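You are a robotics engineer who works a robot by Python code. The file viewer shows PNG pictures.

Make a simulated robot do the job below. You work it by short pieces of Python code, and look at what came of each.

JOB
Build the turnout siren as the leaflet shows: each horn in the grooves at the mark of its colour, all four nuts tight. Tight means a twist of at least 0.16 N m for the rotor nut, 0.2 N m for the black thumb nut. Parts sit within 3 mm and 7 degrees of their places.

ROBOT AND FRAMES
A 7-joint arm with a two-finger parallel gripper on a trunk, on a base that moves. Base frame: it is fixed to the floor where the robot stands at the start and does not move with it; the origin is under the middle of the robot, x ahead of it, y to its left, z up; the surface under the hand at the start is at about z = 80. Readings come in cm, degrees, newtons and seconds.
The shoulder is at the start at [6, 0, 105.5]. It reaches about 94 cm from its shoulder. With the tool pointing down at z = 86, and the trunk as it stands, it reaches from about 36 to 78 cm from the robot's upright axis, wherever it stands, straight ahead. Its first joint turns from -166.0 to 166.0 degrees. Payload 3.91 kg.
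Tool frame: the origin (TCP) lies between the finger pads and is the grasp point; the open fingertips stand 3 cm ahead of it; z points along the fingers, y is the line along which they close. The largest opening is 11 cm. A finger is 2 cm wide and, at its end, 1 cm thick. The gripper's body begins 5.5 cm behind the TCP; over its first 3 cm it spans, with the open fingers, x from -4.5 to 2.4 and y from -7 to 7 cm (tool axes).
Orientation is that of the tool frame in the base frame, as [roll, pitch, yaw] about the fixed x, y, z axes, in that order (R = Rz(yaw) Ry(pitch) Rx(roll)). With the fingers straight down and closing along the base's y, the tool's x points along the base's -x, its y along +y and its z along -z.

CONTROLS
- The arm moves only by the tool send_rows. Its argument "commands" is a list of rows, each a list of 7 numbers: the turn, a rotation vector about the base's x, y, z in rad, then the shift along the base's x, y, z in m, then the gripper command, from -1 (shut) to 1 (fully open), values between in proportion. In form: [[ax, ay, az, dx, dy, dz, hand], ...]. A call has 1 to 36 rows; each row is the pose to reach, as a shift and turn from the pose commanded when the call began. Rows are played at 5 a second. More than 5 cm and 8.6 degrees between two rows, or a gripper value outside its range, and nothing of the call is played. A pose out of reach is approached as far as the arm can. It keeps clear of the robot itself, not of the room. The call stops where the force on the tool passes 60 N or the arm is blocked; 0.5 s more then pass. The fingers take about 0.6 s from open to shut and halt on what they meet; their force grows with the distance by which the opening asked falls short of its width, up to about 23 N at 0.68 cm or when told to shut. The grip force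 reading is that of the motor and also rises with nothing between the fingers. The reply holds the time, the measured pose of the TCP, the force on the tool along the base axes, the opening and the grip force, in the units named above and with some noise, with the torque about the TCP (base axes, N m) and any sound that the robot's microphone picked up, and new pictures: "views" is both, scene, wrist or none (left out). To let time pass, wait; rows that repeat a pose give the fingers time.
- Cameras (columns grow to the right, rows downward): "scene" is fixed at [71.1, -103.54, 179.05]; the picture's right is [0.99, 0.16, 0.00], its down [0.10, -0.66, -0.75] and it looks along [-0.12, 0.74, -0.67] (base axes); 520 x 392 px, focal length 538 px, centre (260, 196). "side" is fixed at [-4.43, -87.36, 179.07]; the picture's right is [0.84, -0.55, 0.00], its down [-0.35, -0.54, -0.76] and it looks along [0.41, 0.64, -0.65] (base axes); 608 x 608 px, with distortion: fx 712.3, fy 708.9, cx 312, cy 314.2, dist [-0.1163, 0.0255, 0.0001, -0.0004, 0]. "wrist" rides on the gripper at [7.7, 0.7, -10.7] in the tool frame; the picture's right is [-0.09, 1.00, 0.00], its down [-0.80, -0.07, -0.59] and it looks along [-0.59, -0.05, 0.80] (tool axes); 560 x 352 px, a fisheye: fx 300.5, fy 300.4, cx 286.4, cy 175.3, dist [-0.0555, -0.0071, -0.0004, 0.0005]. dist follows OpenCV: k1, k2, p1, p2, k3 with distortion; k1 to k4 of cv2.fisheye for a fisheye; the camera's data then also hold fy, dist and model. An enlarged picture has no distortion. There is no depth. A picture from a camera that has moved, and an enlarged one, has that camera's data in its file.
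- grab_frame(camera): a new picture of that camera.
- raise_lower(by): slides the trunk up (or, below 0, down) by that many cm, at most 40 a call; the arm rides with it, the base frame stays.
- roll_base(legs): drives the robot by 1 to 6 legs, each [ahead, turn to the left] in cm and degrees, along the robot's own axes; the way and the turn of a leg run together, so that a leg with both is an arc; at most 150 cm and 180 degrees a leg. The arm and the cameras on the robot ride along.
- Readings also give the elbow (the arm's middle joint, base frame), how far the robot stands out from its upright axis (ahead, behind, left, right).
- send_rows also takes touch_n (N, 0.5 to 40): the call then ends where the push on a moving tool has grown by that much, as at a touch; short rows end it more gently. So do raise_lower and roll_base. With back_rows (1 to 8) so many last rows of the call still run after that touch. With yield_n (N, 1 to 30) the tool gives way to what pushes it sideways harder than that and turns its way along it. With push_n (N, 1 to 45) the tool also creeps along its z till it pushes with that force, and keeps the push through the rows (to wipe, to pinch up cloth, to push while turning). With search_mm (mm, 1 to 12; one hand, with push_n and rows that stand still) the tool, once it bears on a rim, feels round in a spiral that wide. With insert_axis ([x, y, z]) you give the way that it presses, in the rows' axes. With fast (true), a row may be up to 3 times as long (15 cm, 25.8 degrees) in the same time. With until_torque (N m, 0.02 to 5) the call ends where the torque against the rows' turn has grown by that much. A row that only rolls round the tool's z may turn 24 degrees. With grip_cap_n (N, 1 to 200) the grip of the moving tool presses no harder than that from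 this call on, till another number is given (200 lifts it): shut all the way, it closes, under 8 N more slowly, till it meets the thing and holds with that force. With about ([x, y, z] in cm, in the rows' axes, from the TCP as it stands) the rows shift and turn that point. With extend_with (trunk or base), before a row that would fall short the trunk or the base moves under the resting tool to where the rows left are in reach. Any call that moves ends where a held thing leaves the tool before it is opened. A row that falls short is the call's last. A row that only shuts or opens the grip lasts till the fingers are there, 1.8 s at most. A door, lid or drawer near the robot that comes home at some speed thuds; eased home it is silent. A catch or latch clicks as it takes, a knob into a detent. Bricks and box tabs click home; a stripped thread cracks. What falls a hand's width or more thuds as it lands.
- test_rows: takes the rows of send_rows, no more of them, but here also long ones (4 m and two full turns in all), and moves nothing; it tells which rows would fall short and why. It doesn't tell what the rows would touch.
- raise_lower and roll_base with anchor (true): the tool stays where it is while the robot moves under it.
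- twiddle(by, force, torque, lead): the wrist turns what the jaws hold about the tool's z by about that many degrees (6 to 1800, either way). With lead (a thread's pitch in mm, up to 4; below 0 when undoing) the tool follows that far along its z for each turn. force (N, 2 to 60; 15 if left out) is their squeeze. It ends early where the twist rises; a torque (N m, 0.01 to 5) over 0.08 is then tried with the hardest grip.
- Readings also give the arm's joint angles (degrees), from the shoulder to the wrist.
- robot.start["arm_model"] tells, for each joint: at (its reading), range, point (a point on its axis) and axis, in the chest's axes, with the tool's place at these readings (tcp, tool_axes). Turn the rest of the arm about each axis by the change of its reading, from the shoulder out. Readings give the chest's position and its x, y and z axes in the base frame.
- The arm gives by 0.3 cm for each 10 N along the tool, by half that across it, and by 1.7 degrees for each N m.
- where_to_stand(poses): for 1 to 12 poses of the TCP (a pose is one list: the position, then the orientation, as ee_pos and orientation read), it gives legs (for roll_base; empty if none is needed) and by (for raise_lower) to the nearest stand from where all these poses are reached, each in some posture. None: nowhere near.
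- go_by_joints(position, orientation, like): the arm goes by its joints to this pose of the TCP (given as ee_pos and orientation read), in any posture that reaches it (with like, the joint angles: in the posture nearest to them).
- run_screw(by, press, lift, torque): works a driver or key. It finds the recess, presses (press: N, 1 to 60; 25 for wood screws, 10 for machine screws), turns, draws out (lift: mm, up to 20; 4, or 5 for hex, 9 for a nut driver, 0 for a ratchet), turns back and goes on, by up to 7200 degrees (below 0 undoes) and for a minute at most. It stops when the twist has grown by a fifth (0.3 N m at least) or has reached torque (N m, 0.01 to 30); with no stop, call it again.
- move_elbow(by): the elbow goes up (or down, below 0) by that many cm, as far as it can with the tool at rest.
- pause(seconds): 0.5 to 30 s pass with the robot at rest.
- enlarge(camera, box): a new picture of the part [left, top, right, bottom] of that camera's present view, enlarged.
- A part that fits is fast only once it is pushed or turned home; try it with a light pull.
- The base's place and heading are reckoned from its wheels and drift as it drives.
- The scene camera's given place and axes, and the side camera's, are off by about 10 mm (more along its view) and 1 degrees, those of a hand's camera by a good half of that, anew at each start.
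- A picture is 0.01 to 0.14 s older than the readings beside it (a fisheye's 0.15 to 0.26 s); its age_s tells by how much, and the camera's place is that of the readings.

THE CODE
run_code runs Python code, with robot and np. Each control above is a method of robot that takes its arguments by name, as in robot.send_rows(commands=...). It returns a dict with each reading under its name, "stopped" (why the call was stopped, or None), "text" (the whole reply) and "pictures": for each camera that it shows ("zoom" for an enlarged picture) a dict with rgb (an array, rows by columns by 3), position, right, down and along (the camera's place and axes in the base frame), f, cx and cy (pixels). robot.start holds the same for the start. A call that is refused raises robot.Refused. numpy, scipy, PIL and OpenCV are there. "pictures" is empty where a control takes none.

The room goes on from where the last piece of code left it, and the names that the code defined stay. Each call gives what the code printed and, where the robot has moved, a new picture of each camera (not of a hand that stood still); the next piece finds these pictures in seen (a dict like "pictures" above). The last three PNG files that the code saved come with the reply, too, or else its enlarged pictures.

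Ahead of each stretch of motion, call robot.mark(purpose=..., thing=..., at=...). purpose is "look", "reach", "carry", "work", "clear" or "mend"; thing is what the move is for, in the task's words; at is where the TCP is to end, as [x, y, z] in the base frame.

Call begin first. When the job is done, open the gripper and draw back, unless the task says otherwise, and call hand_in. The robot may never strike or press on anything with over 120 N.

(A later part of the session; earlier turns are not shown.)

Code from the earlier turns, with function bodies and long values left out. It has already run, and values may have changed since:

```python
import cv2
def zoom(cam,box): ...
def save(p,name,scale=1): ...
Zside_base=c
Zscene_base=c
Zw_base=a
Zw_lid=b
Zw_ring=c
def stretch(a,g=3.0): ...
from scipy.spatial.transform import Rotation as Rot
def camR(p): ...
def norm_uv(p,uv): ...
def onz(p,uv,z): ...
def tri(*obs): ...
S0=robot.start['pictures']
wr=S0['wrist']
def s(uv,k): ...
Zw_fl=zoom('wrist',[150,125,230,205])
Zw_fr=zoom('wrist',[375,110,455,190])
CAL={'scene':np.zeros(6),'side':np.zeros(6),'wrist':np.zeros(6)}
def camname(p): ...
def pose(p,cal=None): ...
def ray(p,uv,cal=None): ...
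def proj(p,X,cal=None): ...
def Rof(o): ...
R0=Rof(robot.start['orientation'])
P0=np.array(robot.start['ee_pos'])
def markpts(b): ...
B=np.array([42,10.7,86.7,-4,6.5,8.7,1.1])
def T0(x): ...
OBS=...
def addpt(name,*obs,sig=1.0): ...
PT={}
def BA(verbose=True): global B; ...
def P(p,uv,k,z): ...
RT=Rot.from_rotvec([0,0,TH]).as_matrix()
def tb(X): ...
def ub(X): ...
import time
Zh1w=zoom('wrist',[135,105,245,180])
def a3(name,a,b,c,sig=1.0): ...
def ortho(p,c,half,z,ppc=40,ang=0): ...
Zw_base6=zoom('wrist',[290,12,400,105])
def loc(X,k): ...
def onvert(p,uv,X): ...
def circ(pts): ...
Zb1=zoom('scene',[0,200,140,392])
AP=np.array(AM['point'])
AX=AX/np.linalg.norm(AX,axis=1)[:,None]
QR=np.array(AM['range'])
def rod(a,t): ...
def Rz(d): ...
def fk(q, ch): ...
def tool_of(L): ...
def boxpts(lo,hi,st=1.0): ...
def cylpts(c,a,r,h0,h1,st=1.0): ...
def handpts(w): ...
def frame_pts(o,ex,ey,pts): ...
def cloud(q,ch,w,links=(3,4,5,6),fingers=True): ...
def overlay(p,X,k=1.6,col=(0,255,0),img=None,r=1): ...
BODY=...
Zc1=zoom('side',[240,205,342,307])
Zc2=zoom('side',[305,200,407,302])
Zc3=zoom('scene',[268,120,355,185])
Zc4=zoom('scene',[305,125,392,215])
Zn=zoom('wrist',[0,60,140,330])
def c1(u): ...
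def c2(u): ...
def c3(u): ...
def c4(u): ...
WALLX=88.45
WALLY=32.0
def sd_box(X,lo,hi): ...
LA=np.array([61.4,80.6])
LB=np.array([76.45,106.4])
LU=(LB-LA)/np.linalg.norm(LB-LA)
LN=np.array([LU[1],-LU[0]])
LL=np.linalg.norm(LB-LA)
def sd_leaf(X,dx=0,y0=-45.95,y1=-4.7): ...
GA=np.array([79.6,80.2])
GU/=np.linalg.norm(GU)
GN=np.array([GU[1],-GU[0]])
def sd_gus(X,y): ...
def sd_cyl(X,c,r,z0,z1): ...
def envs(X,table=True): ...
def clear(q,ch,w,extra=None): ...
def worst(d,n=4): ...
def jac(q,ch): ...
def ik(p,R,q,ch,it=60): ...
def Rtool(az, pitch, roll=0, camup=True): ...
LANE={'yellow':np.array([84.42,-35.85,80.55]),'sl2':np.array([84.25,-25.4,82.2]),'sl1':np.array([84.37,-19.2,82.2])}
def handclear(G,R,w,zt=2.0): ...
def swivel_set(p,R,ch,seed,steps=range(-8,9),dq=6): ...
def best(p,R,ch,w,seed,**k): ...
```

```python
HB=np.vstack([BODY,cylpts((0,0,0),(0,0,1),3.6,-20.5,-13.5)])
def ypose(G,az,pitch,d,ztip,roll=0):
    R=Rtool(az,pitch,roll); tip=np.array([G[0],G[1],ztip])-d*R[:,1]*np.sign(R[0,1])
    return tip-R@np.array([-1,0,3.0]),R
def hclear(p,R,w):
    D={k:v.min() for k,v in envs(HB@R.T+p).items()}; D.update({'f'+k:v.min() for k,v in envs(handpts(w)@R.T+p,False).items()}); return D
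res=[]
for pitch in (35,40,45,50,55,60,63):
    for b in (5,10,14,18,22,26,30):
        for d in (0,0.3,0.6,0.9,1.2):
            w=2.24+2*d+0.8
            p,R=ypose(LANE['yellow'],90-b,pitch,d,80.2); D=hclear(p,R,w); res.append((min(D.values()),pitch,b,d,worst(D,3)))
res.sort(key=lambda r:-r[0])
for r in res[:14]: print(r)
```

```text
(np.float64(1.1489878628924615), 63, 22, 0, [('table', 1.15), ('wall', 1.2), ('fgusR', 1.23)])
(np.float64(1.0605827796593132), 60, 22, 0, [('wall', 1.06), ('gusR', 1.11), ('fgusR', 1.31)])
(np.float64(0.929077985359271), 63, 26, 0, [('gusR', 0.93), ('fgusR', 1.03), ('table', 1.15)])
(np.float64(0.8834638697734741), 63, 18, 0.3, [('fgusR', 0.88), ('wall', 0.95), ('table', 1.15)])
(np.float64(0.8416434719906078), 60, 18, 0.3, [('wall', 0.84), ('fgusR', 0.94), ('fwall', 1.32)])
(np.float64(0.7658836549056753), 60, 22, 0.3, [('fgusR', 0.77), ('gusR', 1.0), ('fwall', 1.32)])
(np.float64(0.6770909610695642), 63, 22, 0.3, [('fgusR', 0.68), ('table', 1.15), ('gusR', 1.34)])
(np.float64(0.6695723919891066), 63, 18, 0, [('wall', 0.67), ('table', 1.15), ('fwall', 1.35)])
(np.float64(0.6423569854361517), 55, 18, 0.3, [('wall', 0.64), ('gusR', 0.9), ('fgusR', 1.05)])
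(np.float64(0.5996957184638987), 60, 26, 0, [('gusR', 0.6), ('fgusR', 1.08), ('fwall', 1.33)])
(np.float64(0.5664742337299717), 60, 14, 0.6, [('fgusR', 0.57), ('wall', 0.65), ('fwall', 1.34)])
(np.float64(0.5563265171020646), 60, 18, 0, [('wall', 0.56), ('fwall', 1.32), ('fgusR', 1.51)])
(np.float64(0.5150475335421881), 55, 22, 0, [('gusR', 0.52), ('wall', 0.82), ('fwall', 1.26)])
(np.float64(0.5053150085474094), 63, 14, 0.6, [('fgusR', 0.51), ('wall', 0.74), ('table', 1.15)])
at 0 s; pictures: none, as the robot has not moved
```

```python
pY,RY=ypose(LANE['yellow'],68,62,0,80.2); print(pY,worst(hclear(pY,RY,3.1)))
def armc(c): return min(v for kk,v in c.items() if kk[:4] in('uppe','elbo','fore'))
for ch in [(30,-27,116.4,0),(30,-25,116.4,-15),(24,-24,116.4,-30),(18,-22,116.4,-45),(14,-24,116.4,-60),(12,-26,108,-60)]:
    az=np.degrees(np.arctan2(-54-ch[1],78-ch[0]))-ch[3]
    S=swivel_set(pY,RY,ch,[-az,50,0,70,-80,90,0],steps=range(9),dq=8)
    print(ch)
    S.sort(key=lambda q:q[2])
    for q in S[::2]:
        c=clear(q,ch,3.1); L=fk(q,ch); print('   ',q.round(0),'elbow',(L[3][0]@AP[3]+L[3][1]).round(0),round(armc(c),1),worst(c,2))
```

```text
[ 83.604 -37.871  82.491] [('wall', 1.15), ('fgusR', 1.23), ('fwall', 1.31), ('table', 1.32)]
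(30, -27, 116.4, 0)
    [40. 71.  8. 95. 65. 60. 18.] elbow [ 65. -51. 125.] 4.3 [('body-wall', 1.15), ('fing-gusR', 1.23)]
    [47. 73. 16. 95. 56. 54. 22.] elbow [ 62. -54. 124.] 5.2 [('body-wall', 1.15), ('fing-gusR', 1.23)]
    [53. 75. 24. 95. 47. 48. 27.] elbow [ 60. -56. 123.] 5.7 [('body-wall', 1.15), ('fing-gusR', 1.23)]
    [59. 78. 32. 95. 37. 44. 34.] elbow [ 57. -58. 121.] 6.2 [('body-wall', 1.15), ('fing-gusR', 1.23)]
    [63. 81. 38. 95. 26. 41. 42.] elbow [ 55. -60. 119.] 6.3 [('body-wall', 1.15), ('fing-gusR', 1.23)]
    [67. 85. 44. 95. 15. 39. 50.] elbow [ 53. -61. 117.] 6.4 [('body-wall', 1.15), ('fing-gusR', 1.23)]
    [71. 88. 49. 95.  4. 38. 58.] elbow [ 51. -62. 115.] 6.5 [('body-wall', 1.15), ('fing-gusR', 1.23)]
    [74. 92. 54. 95. -7. 38. 67.] elbow [ 49. -63. 113.] 6.6 [('body-wall', 1.15), ('fing-gusR', 1.23)]
    [ 77.  96.  59.  95. -19.  39.  76.] elbow [ 48. -63. 110.] 6.3 [('body-wall', 1.15), ('fing-gusR', 1.23)]
(30, -25, 116.4, -15)
    [25. 72.  7. 94. 65. 61. 18.] elbow [ 65. -50. 125.] 4.2 [('body-wall', 1.15), ('fing-gusR', 1.23)]
    [32. 73. 16. 94. 56. 54. 22.] elbow [ 62. -53. 124.] 5.1 [('body-wall', 1.15), ('fing-gusR', 1.23)]
    [38. 75. 24. 94. 47. 49. 28.] elbow [ 60. -56. 123.] 5.7 [('body-wall', 1.15), ('fing-gusR', 1.23)]
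    [44. 78. 32. 94. 37. 45. 34.] elbow [ 57. -58. 121.] 6.2 [('body-wall', 1.15), ('fing-gusR', 1.23)]
    [48. 81. 38. 94. 26. 42. 42.] elbow [ 55. -59. 119.] 6.3 [('body-wall', 1.15), ('fing-gusR', 1.23)]
    [52. 85. 44. 94. 15. 40. 50.] elbow [ 53. -61. 117.] 6.4 [('body-wall', 1.15), ('fing-gusR', 1.23)]
    [56. 88. 49. 94.  4. 39. 59.] elbow [ 51. -62. 115.] 6.5 [('body-wall', 1.15), ('fing-gusR', 1.23)]
    [59. 92. 54. 94. -8. 39. 67.] elbow [ 49. -62. 113.] 6.5 [('body-wall', 1.15), ('fing-gusR', 1.23)]
    [ 62.  97.  59.  94. -19.  40.  76.] elbow [ 48. -62. 110.] 6.3 [('body-wall', 1.15), ('fing-gusR', 1.23)]
(24, -24, 116.4, -30)
    [ 9. 76. 13. 82. 59. 59. 30.] elbow [ 59. -50. 122.] 4.6 [('body-wall', 1.15), ('fing-gusR', 1.23)]
    [15. 78. 22. 82. 49. 54. 34.] elbow [ 57. -53. 121.] 5.3 [('body-wall', 1.15), ('fing-gusR', 1.23)]
    [20. 80. 30. 82. 39. 50. 40.] elbow [ 55. -55. 120.] 5.9 [('body-wall', 1.15), ('fing-gusR', 1.23)]
    [25. 83. 37. 82. 28. 46. 46.] elbow [ 53. -57. 118.] 6.4 [('body-wall', 1.15), ('fing-gusR', 1.23)]
    [29. 86. 44. 82. 17. 44. 54.] elbow [ 51. -58. 116.] 6.4 [('body-wall', 1.15), ('fing-gusR', 1.23)]
    [32. 90. 50. 82.  6. 43. 61.] elbow [ 50. -59. 114.] 6.3 [('body-wall', 1.15), ('fing-gusR', 1.23)]
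    [35. 94. 56. 82. -6. 43. 69.] elbow [ 48. -60. 112.] 6.2 [('body-wall', 1.15), ('fing-gusR', 1.23)]
    [ 38.  99.  62.  82. -17.  44.  77.] elbow [ 46. -60. 109.] 6.0 [('body-wall', 1.15), ('fing-gusR', 1.23)]
    [ 40. 103.  69.  82. -29.  46.  84.] elbow [ 45. -60. 106.] 5.9 [('body-wall', 1.15), ('fing-gusR', 1.23)]
(18, -22, 116.4, -45)
    [-13.  82.   9.  63.  60.  66.  40.] elbow [ 55. -46. 118.] 3.4 [('body-wall', 1.15), ('fing-gusR', 1.23)]
    [-8. 83. 18. 63. 50. 61. 44.] elbow [ 53. -48. 118.] 4.2 [('body-wall', 1.15), ('fing-gusR', 1.23)]
    [-3. 85. 28. 63. 39. 58. 48.] elbow [ 52. -50. 116.] 4.8 [('body-wall', 1.15), ('fing-gusR', 1.23)]
    [ 1. 87. 36. 63. 28. 55. 54.] elbow [ 50. -52. 115.] 5.1 [('body-wall', 1.15), ('fing-gusR', 1.23)]
    [ 5. 90. 44. 63. 17. 53. 59.] elbow [ 49. -54. 113.] 5.3 [('body-wall', 1.15), ('fing-gusR', 1.23)]
    [ 8. 94. 52. 63.  5. 52. 66.] elbow [ 47. -55. 111.] 5.4 [('body-wall', 1.15), ('fing-gusR', 1.23)]
    [10. 98. 60. 63. -7. 52. 72.] elbow [ 46. -55. 109.] 5.4 [('body-wall', 1.15), ('fing-gusR', 1.23)]
    [ 13. 102.  68.  63. -18.  53.  78.] elbow [ 45. -55. 107.] 5.3 [('body-wall', 1.15), ('fing-gusR', 1.23)]
    [ 14. 106.  75.  63. -30.  55.  84.] elbow [ 44. -55. 105.] 5.2 [('body-wall', 1.15), ('fing-gusR', 1.23)]
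(14, -24, 116.4, -60)
    [-36.  87.   3.  50.  66.  70.  47.] elbow [ 52. -45. 115.] 2.7 [('body-wall', 1.15), ('fing-gusR', 1.23)]
    [-31.  87.  13.  50.  56.  65.  50.] elbow [ 51. -47. 115.] 3.4 [('body-wall', 1.15), ('fing-gusR', 1.23)]
    [-27.  89.  23.  50.  45.  62.  53.] elbow [ 50. -48. 114.] 4.1 [('body-wall', 1.15), ('fing-gusR', 1.23)]
    [-24.  90.  32.  50.  34.  59.  57.] elbow [ 49. -50. 113.] 4.5 [('body-wall', 1.15), ('fing-gusR', 1.23)]
    [-20.  93.  41.  50.  22.  57.  62.] elbow [ 48. -51. 112.] 4.8 [('body-wall', 1.15), ('fing-gusR', 1.23)]
    [-18.  96.  50.  50.  11.  56.  67.] elbow [ 47. -52. 110.] 4.9 [('body-wall', 1.15), ('fing-gusR', 1.23)]
    [-15.  99.  59.  50.  -1.  55.  72.] elbow [ 46. -53. 109.] 5.0 [('body-wall', 1.15), ('fing-gusR', 1.23)]
    [-13. 102.  67.  50. -13.  56.  77.] elbow [ 45. -53. 107.] 5.0 [('body-wall', 1.15), ('fing-gusR', 1.23)]
    [-12. 106.  76.  50. -25.  57.  82.] elbow [ 44. -54. 105.] 4.9 [('body-wall', 1.15), ('fing-gusR', 1.23)]
(12, -26, 108, -60)
    [-37.  77.   5.  56.  65.  68.  52.] elbow [ 50. -46. 113.] 3.0 [('body-wall', 1.15), ('fing-gusR', 1.23)]
    [-32.  78.  15.  56.  54.  64.  55.] elbow [ 49. -48. 113.] 3.7 [('body-wall', 1.15), ('fing-gusR', 1.23)]
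    [-28.  79.  25.  56.  44.  60.  59.] elbow [ 48. -50. 112.] 4.3 [('body-wall', 1.15), ('fing-gusR', 1.23)]
    [-24.  81.  35.  56.  33.  57.  63.] elbow [ 47. -52. 111.] 4.7 [('body-wall', 1.15), ('fing-gusR', 1.23)]
    [-21.  84.  44.  56.  22.  55.  68.] elbow [ 46. -53. 109.] 5.0 [('body-wall', 1.15), ('fing-gusR', 1.23)]
    [-18.  87.  52.  56.  10.  54.  73.] elbow [ 45. -55. 107.] 5.2 [('body-wall', 1.15), ('fing-gusR', 1.23)]
    [-15.  91.  61.  56.  -1.  53.  79.] elbow [ 44. -56. 106.] 5.2 [('body-wall', 1.15), ('fing-gusR', 1.23)]
    [-14.  95.  69.  56. -13.  54.  85.] elbow [ 44. -56. 104.] 5.3 [('body-wall', 1.15), ('fing-gusR', 1.23)]
    [-12.  99.  78.  56. -24.  55.  90.] elbow [ 43. -56. 101.] 5.3 [('body-wall', 1.15), ('fing-gusR', 1.23)]
at 0 s; pictures: none, as the robot has not moved
```

```python
from scipy.spatial.transform import Slerp
ST={'r':robot.start,'grip':1.0,'T':np.eye(4),'st':0}
def upd(r):
    if 'ee_pos' in r: ST['r']=r
    return r
def cur():
    r=ST['r']; T=ST['T']; return T[:3,:3]@np.array(r['ee_pos'])+T[:3,3], T[:3,:3]@Rof(r['orientation'])
def odom(p): T=ST['T']; return T[:3,:3].T@(np.asarray(p)-T[:3,3])
def g_of(w): return float(np.clip(w/11*2-1,-1,1))
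def mkpath(wps,start=None,v=4.4,w=7.6,blend=3.0,ease=2.5,g0=None):
    # wps: list of (p,R,grip or None). Rounded corners, eased speed. returns list of (p,R,g)
    p,R=start or cur(); g=ST['grip'] if g0 is None else g0
    W=[(p,R,g)]
    for x in wps: W.append((np.array(x[0],float),x[1],W[-1][2] if len(x)<3 or x[2] is None else x[2]))
    Ps=[];Qs=[];Gs=[];ds=0.02
    for a,b in zip(W[:-1],W[1:]):
        rv=Rot.from_matrix(b[1]@a[1].T).as_rotvec(); n=max(2,int(np.ceil(max(np.linalg.norm(b[0]-a[0])/v,np.degrees(np.linalg.norm(rv))/w)/ds)))
        t=np.arange(n)/n; Ps.append(a[0]+t[:,None]*(b[0]-a[0])); Qs.append((Rot.from_rotvec(t[:,None]*rv)*Rot.from_matrix(a[1])).as_quat()); Gs.append(a[2]+t*(b[2]-a[2]))
    Ps=np.vstack(Ps+[W[-1][0]]);Qs=np.vstack(Qs+[Rot.from_matrix(W[-1][1]).as_quat()]);Gs=np.r_[np.concatenate(Gs),W[-1][2]]
    for i in range(1,len(Qs)):
        if Qs[i]@Qs[i-1]<0: Qs[i]*=-1
    X=np.c_[Ps,Qs]; h=int(min(blend/v/ds,(len(X)-1)//2))
    if len(W)>2 and h>1:
        Xp=np.vstack([2*X[0]-X[h:0:-1],X,2*X[-1]-X[-2:-h-2:-1]]); k=np.hanning(2*h+3)[1:-1]; k/=k.sum()
        X=np.stack([np.convolve(Xp[:,j],k,'valid') for j in range(7)],1)
    Ltot=(len(X)-1)*ds; n=int(np.ceil(Ltot+ease)) if Ltot>ease else max(2,int(np.ceil(2*np.sqrt(Ltot*max(ease,0.5)))))
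    t=(np.arange(n)+0.5); sp=np.minimum(1,np.minimum(t,n-t)/max(ease,1e-6)); u=np.cumsum(sp)/sp.sum()*(len(X)-1)
    out=[]
    for x in u:
        i=min(int(x),len(X)-2); f=x-i; y=X[i]*(1-f)+X[i+1]*f
        out.append((y[:3],Rot.from_quat(y[3:]).as_matrix(),float(Gs[i]*(1-f)+Gs[i+1]*f)))
    return out
def torows(path,start=None):
    p0,Rs=start or cur(); A=ST['T'][:3,:3].T
    return [list(map(float,np.r_[A@Rot.from_matrix(R@Rs.T).as_rotvec(),A@(p-p0)/100,g])) for p,R,g in path]
def U(p,R=None): return ub(p) if R is None else (ub(p),RT@R)
def Rdown(camaz): # fingers straight down, camera (tool x) toward heading camaz
    x=np.array([np.cos(np.radians(camaz)),np.sin(np.radians(camaz)),0]); z=np.array([0,0,-1.]); return np.array([x,np.cross(z,x),z]).T
def test(p,R):
    r=robot.test_rows(commands=torows([(p,R,1.0)])); return r['text']
C0=B[:3]
for nm,(p,R) in dict(blue=U([29.4,-23.3,83.2],Rdown(180)),blue2=U([29.4,-23.3,83.2],Rdown(90)),nut1=U([29.2,-14.4,83.3],Rdown(90)),nut1b=U([29.2,-14.4,83.3],Rdown(-90)),nearred=U([34.6,9.35,92.3],Rdown(82.6)),green=U([82,15.4,83.3],Rdown(180)),yplace=U([43.3,6,90.5],Rtool(82.6,62))).items():
    print(nm,test(p,R))
```

```text
blue every row is in reach
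blue2 every row is in reach
nut1 would fall short: row 1 (row 1: joint 4 at its end (1 is at the shoulder); short by 7.0 cm and 15.0 degrees; the last pose is in reach with the trunk moved by -10.0 cm; with extend_with the robot looks for a place from which the rows are in reach)
nut1b would fall short: row 1 (row 1: joint 4 at its end (1 is at the shoulder); short by 7.1 cm and 17.0 degrees; the last pose is in reach with the trunk moved by -10.0 cm; with extend_with the robot looks for a place from which the rows are in reach)
nearred every row is in reach
green would fall short: row 1 (row 1: the arm is stretched; short by 5.4 cm and 0.0 degrees; no clear posture reaches the last pose from here; it does with the base 10.0 cm ahead and 0.0 to the left; it does with the tool turned by [2.0, -30.0, 0.0] degrees about the base axes; with extend_with the robot looks for a place from which the rows are in reach)
yplace every row is in reach
at 0 s; pictures: scene, wrist, side
```

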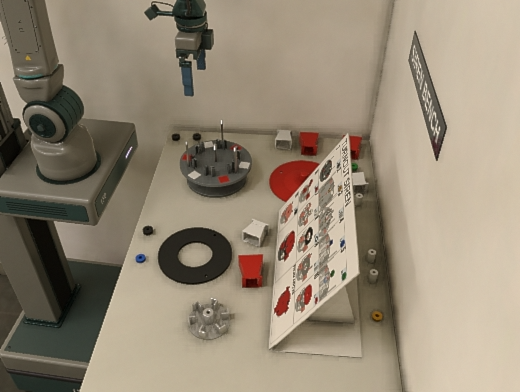

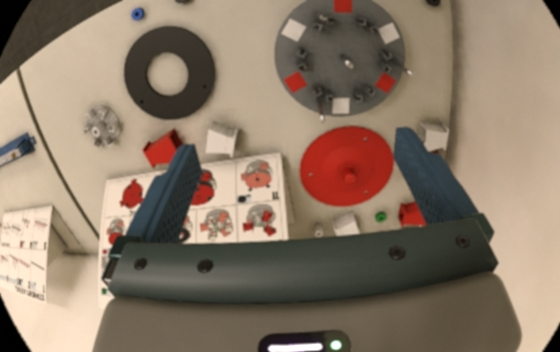

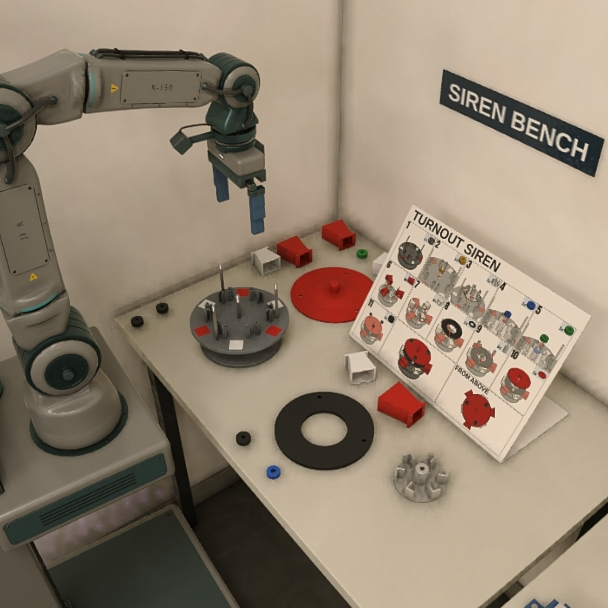

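```python
def basepath(x,y,h,legs):
    out=[(x,y,h)]
    for d,t in legs:
        n=40
        for i in range(n):
            a=np.radians(h+t/n/2); x+=d/n*np.cos(a); y+=d/n*np.sin(a); h+=t/n; out.append((x,y,h))
    return np.array(out)
def sd_rect(Pt,pose,lo,hi):
    a=np.radians(pose[2]); d=np.asarray(Pt)-pose[:2]; l=np.c_[d@[np.cos(a),np.sin(a)],d@[-np.sin(a),np.cos(a)]]
    c=(np.array(lo)+hi)/2;h=(np.array(hi)-lo)/2; e=np.abs(l-c)-h; return (np.linalg.norm(np.maximum(e,0),axis=1)+np.minimum(e.max(1),0)).min()
LEGS=np.array([[x,y] for x in(29.7,33.3) for y in(25.9,29.5,-57,-60.6)])
STUDS=np.array([tb(PT[k])[:2] for k in('stA','stB','stC')])
def basecheck(path):
    o={}
    for ps in path:
        a=np.radians(ps[2]); Rm=np.array([[np.cos(a),-np.sin(a)],[np.sin(a),np.cos(a)]])
        cor=np.array([[25,21.5],[25,-21.5],[-25,21.5],[-25,-21.5],[9,25.8],[-9,25.8]])@Rm.T+ps[:2]
        col=np.array([[-9.5,8.5],[-9.5,-8.5],[-24,8.5],[-24,-8.5]])@Rm.T+ps[:2]
        d={'wall':32-cor[:,1].max(),'legs':min(sd_rect(LEGS,ps,(-25,-21.5),(25,21.5)),sd_rect(LEGS,ps,(-9,-25.8),(9,25.8))),'column':25.6-col[:,0].max(),'studs':sd_rect(STUDS,ps,(-15,-12.7),(17,21.5))-0.3}
        for k in d: o[k]=round(min(o.get(k,99),float(d[k])),1)
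    return o,path[-1]
print(basecheck(basepath(-0.04,-0.32,-4.5,[[12.5,-65],[18,0]])))
robot.mark(purpose='reach',thing='yellow spacer',at=list(ub(pY)))
r=upd(robot.raise_lower(by=10)); print(r['text'])
```

```text
({'wall': 2.3, 'legs': 7.4, 'column': 5.2, 'studs': 4.0}, array([ 15.72 , -24.306, -69.5  ]))
time: 1.8
ee_pos: [41.04, 3.95, 127.97]
orientation: [-179.9, 0.0, -179.9]
wrist_force: [0.8, 0.2, 0.0]
wrist_torque: [-0.02, -0.03, 0.04]
opening: 11.01
finger_force: 0.1
joint angles: [2.8, -5.2, 8.6, 109.5, 0.8, 75.6, 5.5]
elbow: [6.27, 0.45, 153.71]
trunk travel left (down, up): [-60.0, 1.0]
robot x, y, heading: [-0.02, -0.32, -0.1]
stands out: [45.5, 25.0, 25.8, 25.8]
chest position: [-0.1, 0.16, 115.39]
chest axes: [[1.0, 0.0, 0.0], [0.0, 1.0, -0.0001], [0.0, 0.0001, 1.0]]
at 2 s; pictures: scene, wrist, side
```

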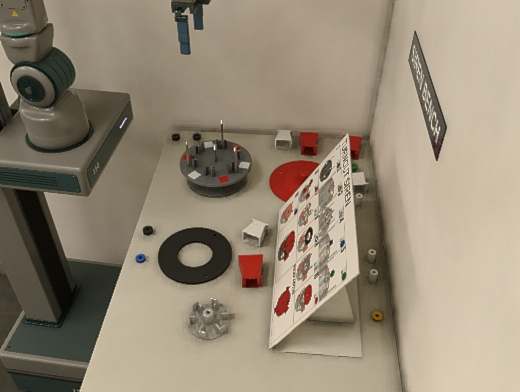

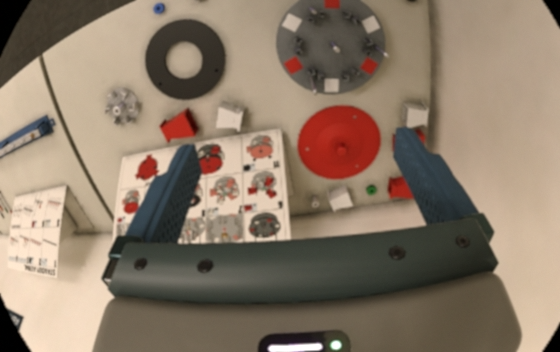

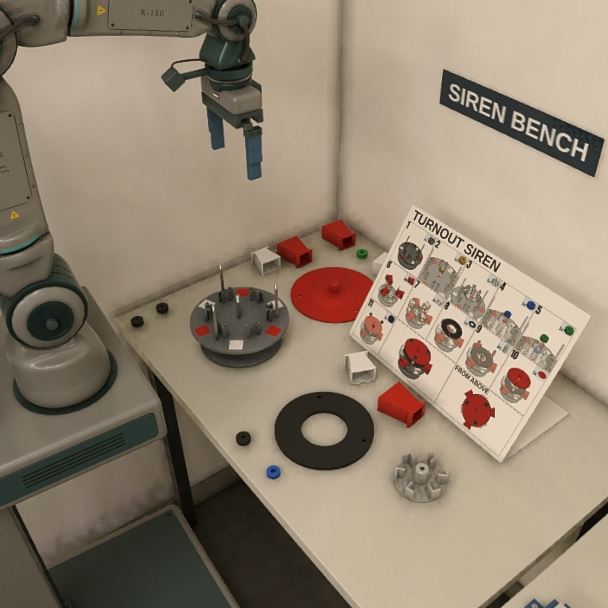

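```python
from scipy.ndimage import map_coordinates, gaussian_filter
def zoomat(cam,X,half=None,rad=None,ref=None):
    ref=ref or (robot.grab_frame(camera=cam)['pictures'][cam] if cam=='wrist' else S0[cam])
    if cam=='wrist': ref['_T']=ST['T'].copy()
    uv=proj(ref,X); lo=uv.min(0); hi=uv.max(0); c=(lo+hi)/2; h=np.maximum((hi-lo)/2+(half or 3),4)
    H,W=ref['rgb'].shape[:2]; box=[max(0,c[0]-h[0]),max(0,c[1]-h[1]),min(W,c[0]+h[0]+1),min(H,c[1]+h[1]+1)]
    p=zoom(cam,box)
    if cam=='wrist': p['_T']=ST['T'].copy(); p['_st']=ST['st']
    return p
def edgepts(F,a,b,srch,n=24,m=0.12):
    # strongest drop of F going outward (to the right of a->b reversed); returns subpixel points
    t=np.linspace(m,1-m,n); d=(b-a)/np.linalg.norm(b-a); nr=np.array([d[1],-d[0]])
    o=np.arange(-srch,srch+0.01,0.25); Pp=a+t[:,None,None]*(b-a)+o[None,:,None]*nr
    V=map_coordinates(F,[Pp[...,1],Pp[...,0]],order=1,mode='nearest'); G=-np.gradient(V,axis=1)*4
    out=[];st=[]
    for i in range(n):
        j=G[i].argmax(); lo=max(0,j-6); hi=min(len(o),j+7); wv=np.clip(G[i,lo:hi]-0.4*G[i,j],0,None)
        if wv.sum()<=0: continue
        out.append(a+t[i]*(b-a)+(o[lo:hi]@wv/wv.sum())*nr); st.append(G[i,j])
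    return np.array(out),np.array(st)
def fitline(Q,tol=0.6):
    bestm=None
    for i in range(len(Q)):
        for j in range(i+4,len(Q),2):
            d=Q[j]-Q[i]; nr=np.array([d[1],-d[0]])/np.linalg.norm(d); m=np.abs((Q-Q[i])@nr)<tol
            if bestm is None or m.sum()>bestm.sum(): bestm=m
    if bestm is None: return None,0
    c=Q[bestm].mean(0); nr=np.linalg.svd(Q[bestm]-c)[2][1]; return np.r_[nr,-nr@c],bestm.sum()
def findmarks(p,srch=6,shift=(0,0)):
    im=p['rgb'].astype(float); M=markpts(B); out=[]
    Fw=gaussian_filter(im.mean(2),0.7); Fr=gaussian_filter(im[...,0]-im[...,1],0.7); H,W=Fw.shape
    for k in range(6):
        uv=proj(p,M[4*k:4*k+4])+shift; F=Fw if k%2==0 else Fr; c=uv.mean(0); Ls=[]
        for i in range(4):
            a,b=uv[i],uv[(i+1)%4]; d=b-a
            if np.array([d[1],-d[0]])@((a+b)/2-c)<0: a,b=b,a
            if min(a.min(),b.min())<2 or max(a[0],b[0])>W-3 or max(a[1],b[1])>H-3: Ls.append(None); continue
            Q,st=edgepts(F,a,b,srch); Q=Q[st>8] if len(Q) else Q
            l,n=fitline(Q) if len(Q)>8 else (None,0)
            ok=n>=19 and abs(l[:2]@d)/np.linalg.norm(d)<0.06
            Ls.append(l if ok else None)
        for i in range(4):
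            if Ls[i] is not None and Ls[i-1] is not None:
                x=np.cross(Ls[i],Ls[i-1]); out.append((4*k+i,x[:2]/x[2]))
    return out
def addmarks(p,sig=0.4,**k):
    OBS[:]=[o for o in OBS if not(o[0] is p and o[2][0]=='mark')]
    f=findmarks(p,**k); M=markpts(B)
    for i,uv in f: OBS.append((p,uv,('mark',i),sig))
    e=np.array([uv-proj(p,M[i])[0] for i,uv in f]); print(len(f),'corners; mean',e.mean(0) if len(f) else 0,'sd',e.std(0) if len(f) else 0)
def show(p,name,keys=None,k=2,g=1.0,extra=None):
    q=dict(p); q['rgb']=stretch(p['rgb'],g); im=overlay(q,markpts(B),k,r=2)
    for n in (keys or PT):
        X=PT[n]; o,R=pose(p)
        if (X-o)@R[:,2]<=0: continue
        u=(proj(p,X)[0]+0.5)*k-0.5
        if 0<u[0]<im.shape[1] and 0<u[1]<im.shape[0]:
            cv2.circle(im,(int(round(u[0])),int(round(u[1]))),2,(0,255,255),-1); cv2.putText(im,n,(int(u[0])+5,int(u[1])-5),0,0.45,(0,255,255),1)
    if extra is not None: overlay(q,extra,k,(255,0,255),im,2)
    save(im,name)
Zw1_base=zoomat('wrist',markpts(B),10)
Zw1_c=zoom('wrist',[300,100,440,215]); Zw1_r=zoom('wrist',[95,0,255,150])
Zside_f1=zoom('side',[185,90,287,192]); Zscene_f1=zoom('scene',[148,0,235,66])
for p in (Zside_base,Zscene_base,Zw_base,Zw1_base): addmarks(p)
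show(Zw1_c,'a.png'); show(Zw1_r,'b.png'); save(np.hstack([stretch(Zside_f1['rgb'],1.5)[:392],stretch(Zscene_f1['rgb'],1.5)]),'c.png',1.6)
R1_=Rof(r['orientation']); P1_=np.array(r['ee_pos'])
print(Zw1_base['position'],Zw1_c['position'],Zw1_r['position'],Zw1_c['right'],Zw1_r['right'])
```

```text
18 corners; mean [-0.496  0.284] sd [0.492 0.398]
15 corners; mean [-0.565  0.015] sd [0.402 0.38 ]
24 corners; mean [-0.521 -0.15 ] sd [0.37  0.419]
24 corners; mean [ 0.916 -3.549] sd [0.561 0.718]
[ 33.23   4.74 138.63] [ 33.23   4.74 138.63] [ 33.23   4.74 138.63] [0.088 0.996 0.001] [0.088 0.996 0.001]
at 2 s; pictures: a.png, b.png, c.png
```

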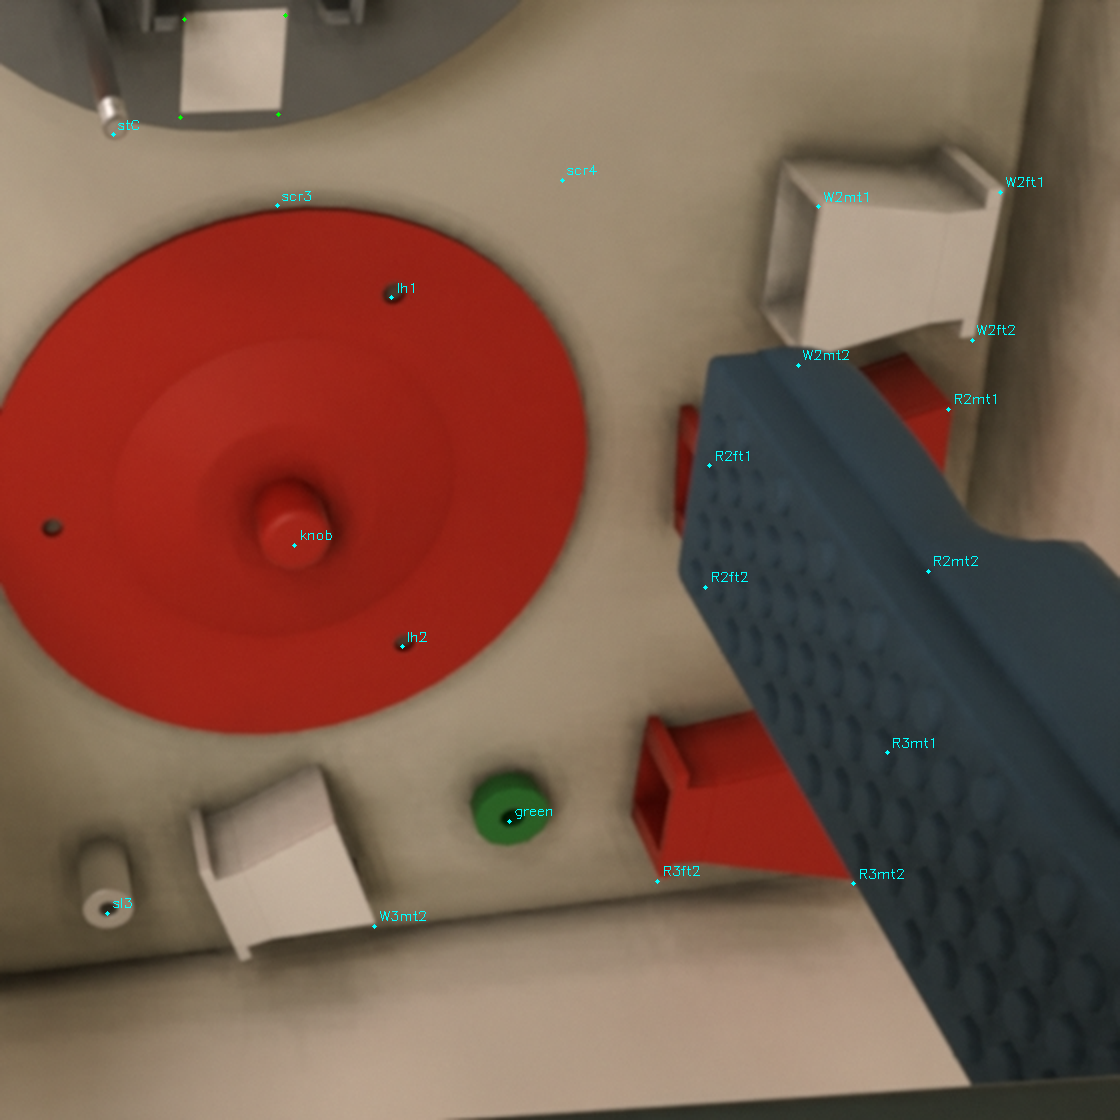

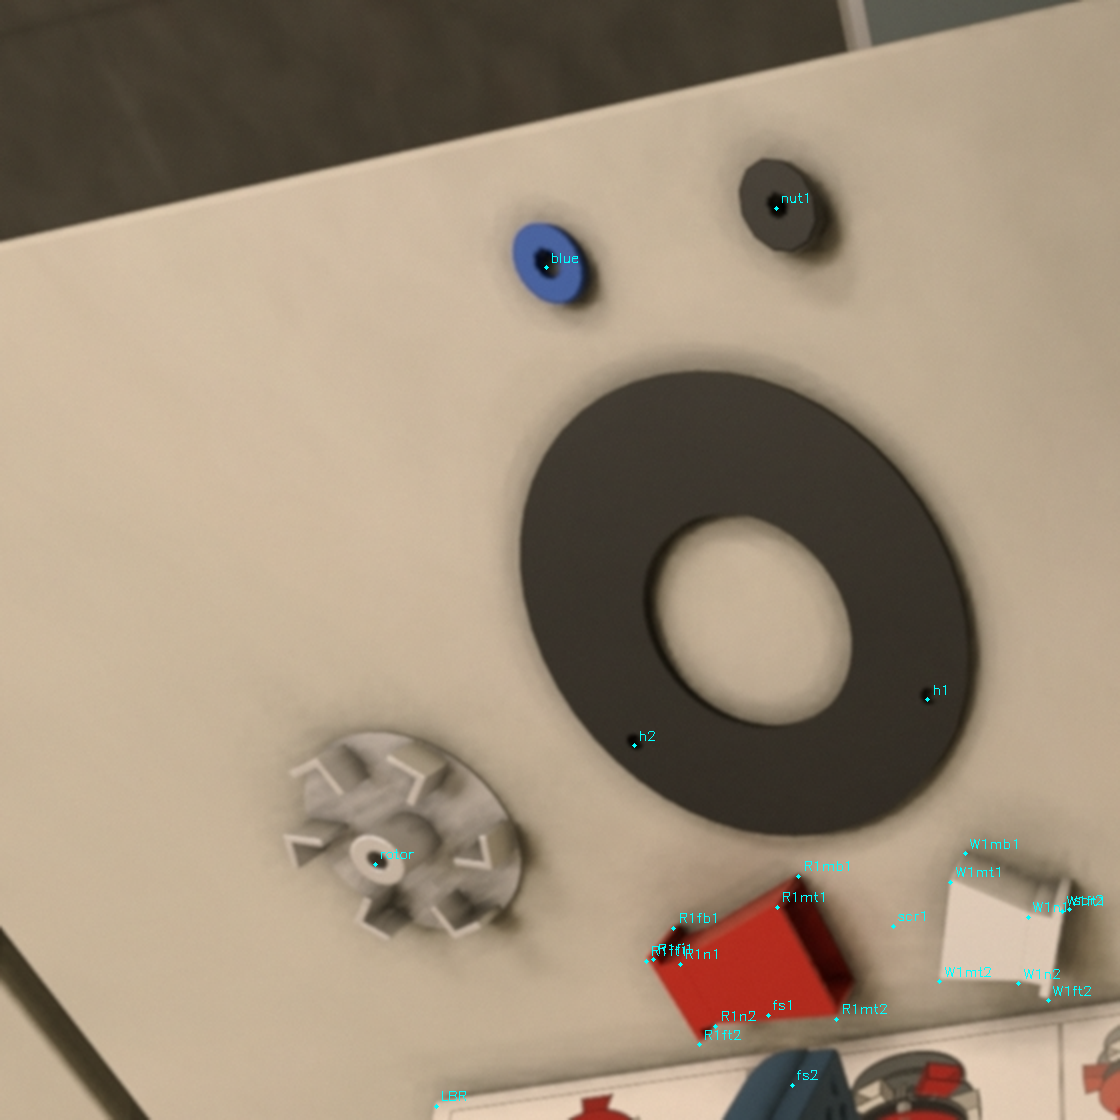

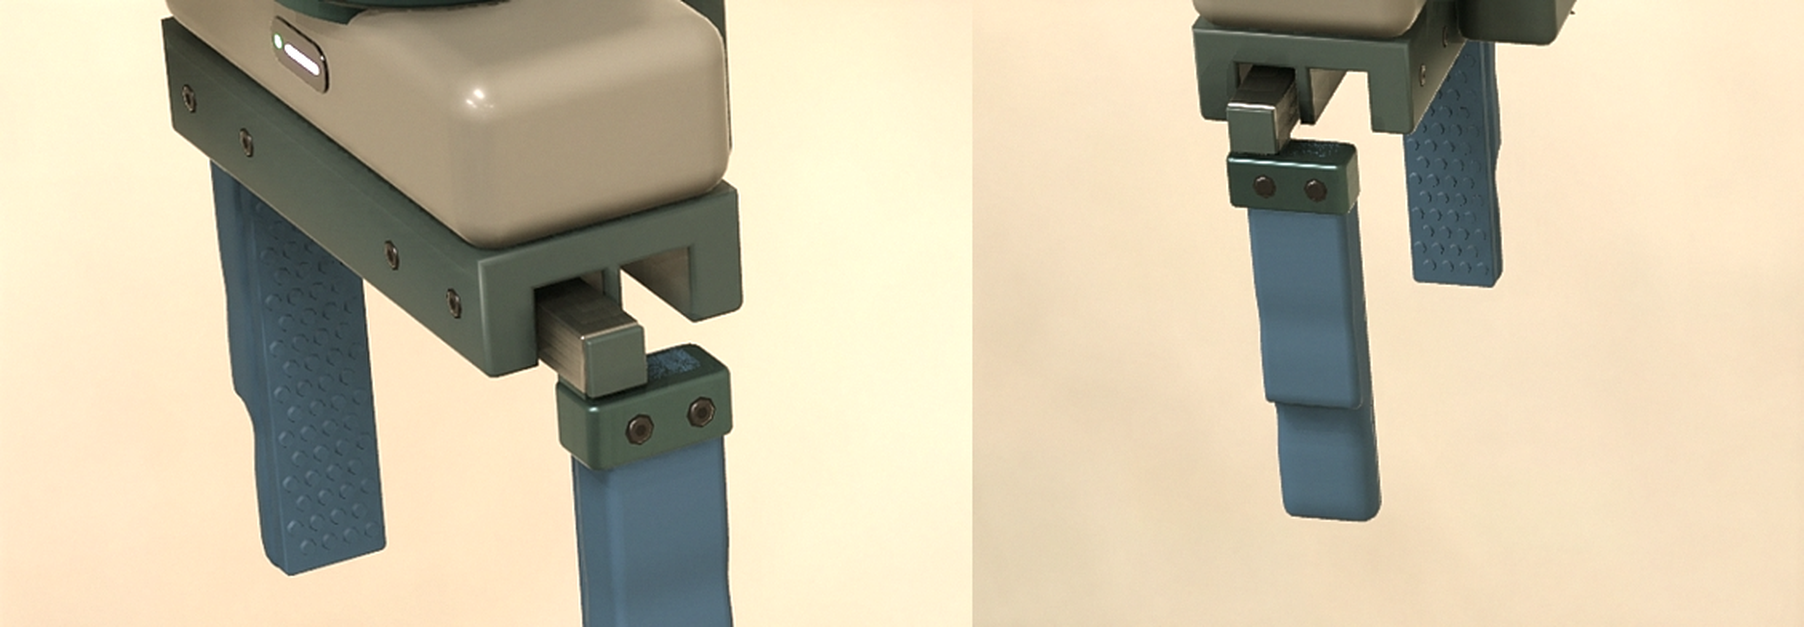

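```python
for i in range(4):
    g=robot.grab_frame(camera='wrist'); p=g['pictures']['wrist']; print(list(g.keys()),g.get('ee_pos'),p['position'],np.round(p['right'],4).tolist(),np.round(p['along'],4).tolist(),g.get('time'))
print(seen['wrist']['position'], r['ee_pos'], r['orientation'], r['pictures'].keys())
t=robot.test_rows(commands=[[0,0,0,0,0,0,1]]); print(t)
```

```text
['stopped', 'text', 'taken', 'pictures'] None [ 33.23   4.74 138.63] [0.0877, 0.9961, 0.0006] [0.592, -0.0517, -0.8043] None
['stopped', 'text', 'taken', 'pictures'] None [ 33.23   4.74 138.63] [0.0877, 0.9961, 0.0006] [0.592, -0.0517, -0.8043] None
['stopped', 'text', 'taken', 'pictures'] None [ 33.23   4.74 138.63] [0.0877, 0.9961, 0.0006] [0.592, -0.0517, -0.8043] None
['stopped', 'text', 'taken', 'pictures'] None [ 33.23   4.74 138.63] [0.0877, 0.9961, 0.0006] [0.592, -0.0517, -0.8043] None
[ 33.23   4.74 138.63] [41.04, 3.95, 127.97] [-179.9, 0.0, -179.9] dict_keys([])
{'stopped': None, 'text': 'every row is in reach', 'every row is in reach': '', 'pictures': {}}
at 2 s; pictures: scene, wrist, side
```

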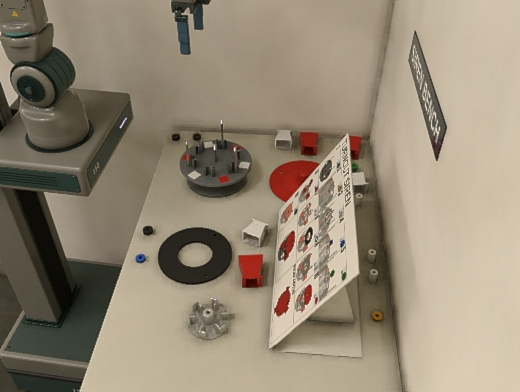

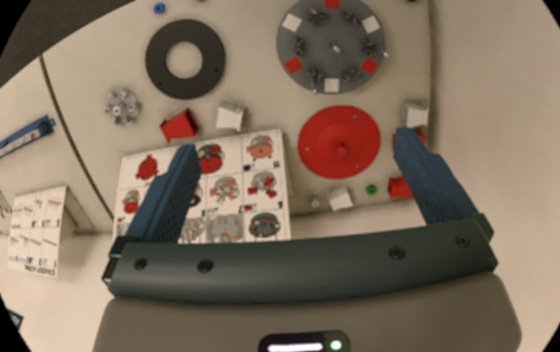

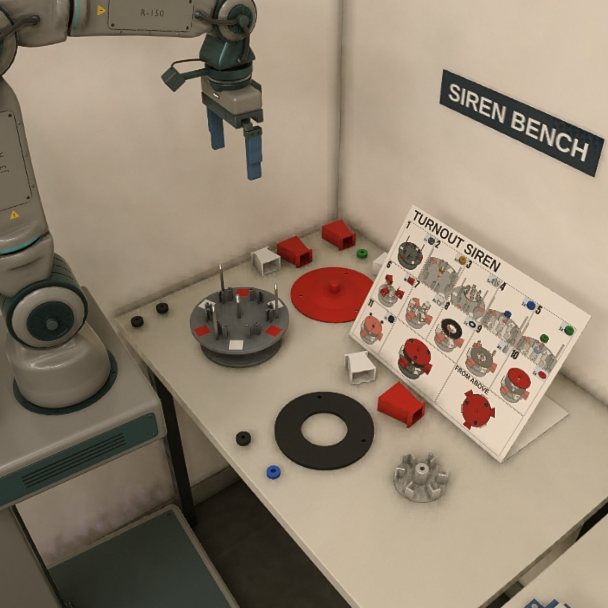

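```python
from scipy.sparse import lil_matrix
MNT_R=R0.T@camR(wr); MNT_P=np.array([7.68,0.70,-10.70])
SHOT={}; STN={0:np.zeros(6)}; STC={0:np.zeros(3)}; TP={}; TPRI={}
def newshot(r,p):
    Rc=camR(p)@MNT_R.T; pc=np.array(p['position'])-Rc@MNT_P
    Re=Rof(r['orientation']); R=Rot.from_rotvec(0.3*Rot.from_matrix(Re@Rc.T).as_rotvec()).as_matrix()@Rc
    i=len(SHOT); SHOT[i]=dict(p=(pc+np.array(r['ee_pos']))/2,R=R,st=ST['st'],d=np.zeros(6),w=r['opening'],pc=pc,pe=np.array(r['ee_pos'])); ST['shot']=i; return i
def rv(v):
    t=np.linalg.norm(v); return np.eye(3) if t<1e-12 else rod(v/t,t)
def stT(k,x=None):
    x=STN[k] if x is None else x; T=np.eye(4); T[:3,:3]=rv(x[:3]); T[:3,3]=STC[k]-T[:3,:3]@STC[k]+x[3:]; return T
def toolpose(i,V=None):
    h=SHOT[i]; d=h['d'] if V is None else V.get(('shot',i),h['d']); T=stT(h['st'],None if V is None else V.get(('st',h['st'])))
    return T[:3,:3]@(h['p']+d[3:])+T[:3,3], T[:3,:3]@rv(d[:3])@h['R']
def pose(p,V=None):
    if '_R' not in p: p['_R']=camR(p); p['_n']=camname(p)
    c=CAL[p['_n']] if V is None else V.get(('cam',p['_n']),CAL[p['_n']])
    if p['_n']=='wrist':
        tp,tR=toolpose(p['_shot'],V); R=tR@MNT_R; o=tp+tR@MNT_P
    else: R=p['_R']; o=np.array(p['position'],float)
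    return o+R@c[3:],R@rv(c[:3])
i0=newshot(robot.start,wr); i1=newshot(r,Zw1_base)
for p in (wr,Zw_base,Zw_lid,Zw_ring,Zw_fl,Zw_fr,Zh1w,Zw_base6,Zn): p['_shot']=0
for p in (Zw1_base,Zw1_c,Zw1_r): p['_shot']=1
# convert hand points
HN=['scr1','scr2','scr3','scr4','fs1','fs2']
for n in HN:
    TP[n]=R0.T@(PT.pop(n)-P0)
SIDE={'fs1':-1,'fs2':-1,'f++':1,'f-+':1,'f+-':-1,'f--':-1}
for n in('fs1','fs2'): TP[n][1]+=5.505
for n,x in {'f++':(1,0,3),'f-+':(-1,0,3),'f+-':(1,0,3),'f--':(-1,0,3)}.items(): TP[n]=np.array(x,float)
N=[]
for p,uv,key,sg in OBS:
    if key[0]=='pt' and key[1] in HN: key=('tool',key[1],0)
    elif key[0]=='fix':
        t=R0.T@(key[1]-P0); key=('tool','f'+'+-'[int(t[0]<0)]+'+-'[int(t[1]<0)],0); sg=2 if p.get('_shot') is not None else 1.2
    N.append((p,uv,key,sg))
OBS[:]=N
def addtool(name,shot,p,uv,sig=1.0): OBS.append((p,np.array(uv,float),('tool',name,shot),sig))
def keyX(key,V,M):
    if key[0]=='mark': return M[key[1]]
    if key[0]=='pt': return V.get(('pt',key[1]),PT[key[1]])
    tp,tR=toolpose(key[2],V); return tp+tR@(V.get(('tp',key[1]),TP[key[1]])+[0,SIDE.get(key[1],0)*SHOT[key[2]]['w']/2,0])
CONS=[] # (keys, fn)
def con(keys,fn): CONS.append((keys,fn))
con([('tp','scr1'),('tp','scr4')],lambda a,b:np.array([a[1]+b[1],a[0]-b[0],a[2]-b[2]])/0.02)
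con([('tp','scr2'),('tp','scr3')],lambda a,b:np.array([a[1]+b[1],a[0]-b[0],a[2]-b[2]])/0.02)
con([('tp','scr1'),('tp','scr2')],lambda a,b:np.array([a[0]-b[0],a[2]-b[2]])/0.02)
con([('tp','fs1'),('tp','fs2')],lambda a,b:np.array([a[0]+b[0],a[1]-b[1],a[2]-b[2]])/0.02)
con([('tp',n) for n in('f++','f-+','f+-','f--')],lambda a,b,c,d:np.r_[(a-b*[-1,1,1])/0.005,(a-c*[1,-1,1])/0.005,(a-d*[-1,-1,1])/0.005,(a-[0.97,0,2.98])/0.04])
for grp in (['stA','stB','stC'],['h1','h2'],['nut1','nut2','nut3'],['lh1','lh2'],['R1mt1','R1mt2','R1ft1','R1ft2','W1mt1','W1mt2','W1ft2','R2mt1','R2mt2','R2ft2','R3mt1','R3mt2','R3ft2','W2mt1','W2mt2','W2ft1','W2ft2','W3mt2']):
    for n in grp[1:]: con([('pt',grp[0]),('pt',n)],lambda a,b:np.array([a[2]-b[2]])/0.03)
def BA(verbose=True,free=None):
    global B
    for n in {o[2][1] for o in OBS if o[2][0]=='pt'}:
        if n not in PT: PT[n]=tri(*[(o[0],o[1]) for o in OBS if o[2][0]=='pt' and o[2][1]==n])[0]
    V={('B',):B}; groups={}
    for ob in OBS: groups.setdefault(id(ob[0]),[]).append(ob)
    blocks=[]
    def shotkeys(i):
        V[('shot',i)]=SHOT[i]['d']; k=[('shot',i)]
        if SHOT[i]['st']!=0: V[('st',SHOT[i]['st'])]=STN[SHOT[i]['st']]; k.append(('st',SHOT[i]['st']))
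        return k
    for G in groups.values():
        p=G[0][0]; pose(p); V[('cam',p['_n'])]=CAL[p['_n']]; ks={('cam',p['_n'])}
        if p['_n']=='wrist': ks|=set(shotkeys(p['_shot']))
        for ob in G:
            k=ob[2]
            if k[0]=='mark': ks.add(('B',))
            elif k[0]=='pt': V[k]=PT[k[1]]; ks.add(k)
            else: V[('tp',k[1])]=TP[k[1]]; ks.add(('tp',k[1])); ks|=set(shotkeys(k[2]))
        UV=np.array([o[1] for o in G]); SG=np.array([o[3] for o in G])[:,None]; hasm=('B',) in ks
        blocks.append((ks,(lambda V,p=p,G=G,UV=UV,SG=SG,hasm=hasm:((proj(p,np.array([keyX(o[2],V,M) for M in [markpts(V[('B',)]) if hasm else None] for o in G]),V)-UV)/SG).ravel()),G))
    for k in list(V):
        if k[0]=='cam': f=0.55 if k[1]=='wrist' else 1; sg=np.r_[[np.radians(0.8)]*3,0.8,0.8,1.5]*f
        elif k[0]=='shot': sg=np.r_[[np.radians(0.06)]*3,[0.05]*3]
        elif k[0]=='st': sg=np.r_[np.radians([0.03,0.03,2]),2,2,0.03]
        else: continue
        blocks.append(({k},(lambda V,k=k,sg=sg:V[k]/sg),None))
    for ks,fn in CONS:
        if all(k in V for k in ks): blocks.append((set(ks),(lambda V,ks=ks,fn=fn:fn(*[V[k] for k in ks])),None))
    keys=[k for k in V if free is None or free(k)]; off={};n=0
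    for k in keys: off[k]=n; n+=len(V[k]); V[k]=np.array(V[k],float)
    blocks=[b for b in blocks if any(k in off for k in b[0])]
    for it in range(7):
        H=np.zeros((n,n)); g=np.zeros(n); rr=[]
        for ks,fn,G in blocks:
            r0=fn(V); rr.append(r0); ks=[k for k in ks if k in off]; idx=np.concatenate([off[k]+np.arange(len(V[k])) for k in ks]); J=[]
            for k in ks:
                for j in range(len(V[k])):
                    V[k][j]+=1e-6; J.append((fn(V)-r0)/1e-6); V[k][j]-=1e-6
            J=np.array(J).T; wt=1/np.maximum(1,np.abs(r0)/1.5) if G else np.ones(len(r0))
            H[np.ix_(idx,idx)]+=J.T@(wt[:,None]*J); g[idx]+=J.T@(wt*r0)
        dx=-np.linalg.solve(H+1e-6*np.eye(n),g)
        for k in keys: V[k]+=dx[off[k]:off[k]+len(V[k])]
        if np.abs(dx).max()<2e-3: break
    sg=np.sqrt(np.diag(np.linalg.inv(H+1e-6*np.eye(n))))
    for k in keys:
        if k[0]=='B': B=V[k]
        elif k[0]=='shot': SHOT[k[1]]['d']=V[k]
        else: {'cam':CAL,'st':STN,'pt':PT,'tp':TP}[k[0]][k[1]]=V[k]
    ST['T']=stT(ST['st']); ST['sg']={k:sg[off[k]:off[k]+len(V[k])] for k in keys}
    if verbose:
        print('rms',np.sqrt(np.mean(np.concatenate(rr)**2)).round(2))
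        for (ks,fn,G),r0 in zip(blocks,rr):
            if G:
                for ob,e in zip(G,r0.reshape(-1,2)):
                    if np.abs(e).max()>3: print(' big',ob[2],ob[0]['_n'],ob[0].get('_shot'),e.round(1))
        for k in keys:
            if k[0] in('cam','st') or (k[0]=='shot' and k[1]>=len(SHOT)-3): print(k,np.degrees(V[k][:3]),V[k][3:],'+-',np.degrees(ST['sg'][k][:3]).round(2),ST['sg'][k][3:].round(2))
            if k[0]=='B': print('B',B,ST['sg'][k])
for n,uv in dict(lh1=(394,293),lh2=(403,643),sl3=(108,909),green=(511,817),W3mt2=(374,924),R3mt2=(854,880),W2ft1=(1003,189),W2mt1=(818,203)).items(): addpt(n,(Zw1_c,s(uv,2)))
addpt('lh3',(Zw1_c,s((52,527),2)),(Zw_lid,s((180,557),2))); PT['lh3']=ub([67.99,0.76,80.6]); con([('pt','lh1'),('pt','lh3')],lambda a,b:np.array([a[2]-b[2]])/0.03)
for n,uv in dict(blue=(546,263),nut1=(777,204),h1=(928,695),h2=(634,741),rotor=(376,860)).items(): addpt(n,(Zw1_r,s(uv,2)))
for n,uv in {'scr4':(189,98),'scr3':(247,142),'scr2':(391,255),'scr1':(454,304),'fs1':(640,429),'fs2':(701,411),'f++':(288,577),'f-+':(386,549)}.items(): addtool(n,1,Zside_f1,s(uv,1.6),1.2)
for n,uv in {'fs1':(1264,186),'fs2':(1315,189),'f++':(1412,281),'f-+':(1495,288)}.items(): addtool(n,1,Zscene_f1,s((uv[0]-972.8,uv[1]),1.6),1.2)
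t0=time.time(); BA(); print(time.time()-t0,TP,[(h['pc']-h['pe']) for h in SHOT.values()])
```

```text
rms 0.38
B [42.818 11.49  86.4   -3.02   6.742  9.329  1.293] [0.048 0.059 0.165 0.086 0.03  0.042 0.006]
('cam', 'wrist') [0.66  0.042 0.151] [-0.598 -0.339 -0.6  ] +- [0.06 0.07 0.06] [0.02 0.03 0.08]
('shot', 0) [ 0.021  0.021 -0.012] [-0.01  -0.015 -0.001] +- [0.04 0.04 0.04] [0.04 0.04 0.04]
('cam', 'side') [ 0.086 -0.117 -0.058] [ 0.422 -0.576  1.082] +- [0.03 0.07 0.06] [0.17 0.12 0.51]
('cam', 'scene') [-0.112  0.826 -0.098] [ 0.117 -0.218  1.902] +- [0.04 0.07 0.07] [0.17 0.16 0.54]
('shot', 1) [-0.009 -0.01   0.007] [0.007 0.012 0.001] +- [0.04 0.04 0.04] [0.04 0.04 0.04]
0.44319772720336914 {'scr1': array([ 2.328, -4.576, -6.38 ]), 'scr2': array([ 2.328, -2.495, -6.378]), 'scr3': array([ 2.325,  2.494, -6.381]), 'scr4': array([ 2.326,  4.574, -6.38 ]), 'fs1': array([ 0.548, -1.559, -4.834]), 'fs2': array([-0.547, -1.558, -4.836]), 'f++': array([0.967, 0.046, 2.98 ]), 'f-+': array([-0.967,  0.046,  2.98 ]), 'f+-': array([ 0.966, -0.045,  2.979]), 'f--': array([-0.967, -0.046,  2.98 ])} [array([ 0.031, -0.045,  0.021]), array([-0.121,  0.091, -0.033])]
at 2 s; pictures: none, as the robot has not moved
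```

```python
def newstation(r):
    k=len(STN); c=np.array(list(r['robot x, y, heading'][:2])+[0.]); T=ST['T']
    STC[k]=c; STN[k]=np.r_[Rot.from_matrix(T[:3,:3]).as_rotvec(),T[:3,:3]@c+T[:3,3]-c]; ST['st']=k
r=upd(robot.roll_base(legs=[[12.5,-65],[18,0]])); print(r['text']); newstation(r)
```

```text
time: 6.8
ee_pos: [37.52, -58.94, 128.12]
orientation: [-179.9, 0.0, 113.7]
wrist_force: [0.2, -0.8, 0.4]
wrist_torque: [0.03, -0.01, -0.02]
opening: 11.01
finger_force: 0.1
joint angles: [2.9, -5.2, 8.6, 109.5, 0.8, 75.6, 5.5]
elbow: [20.71, -28.64, 153.28]
trunk travel left (down, up): [-60.0, 1.0]
robot x, y, heading: [17.81, -23.26, -66.5]
stands out: [45.5, 25.5, 25.8, 25.8]
chest position: [17.49, -23.07, 115.54]
chest axes: [[0.4019, -0.9157, -0.0002], [0.9157, 0.4019, -0.0001], [0.0002, -0.0002, 1.0]]
at 7 s; pictures: scene, wrist, side
```

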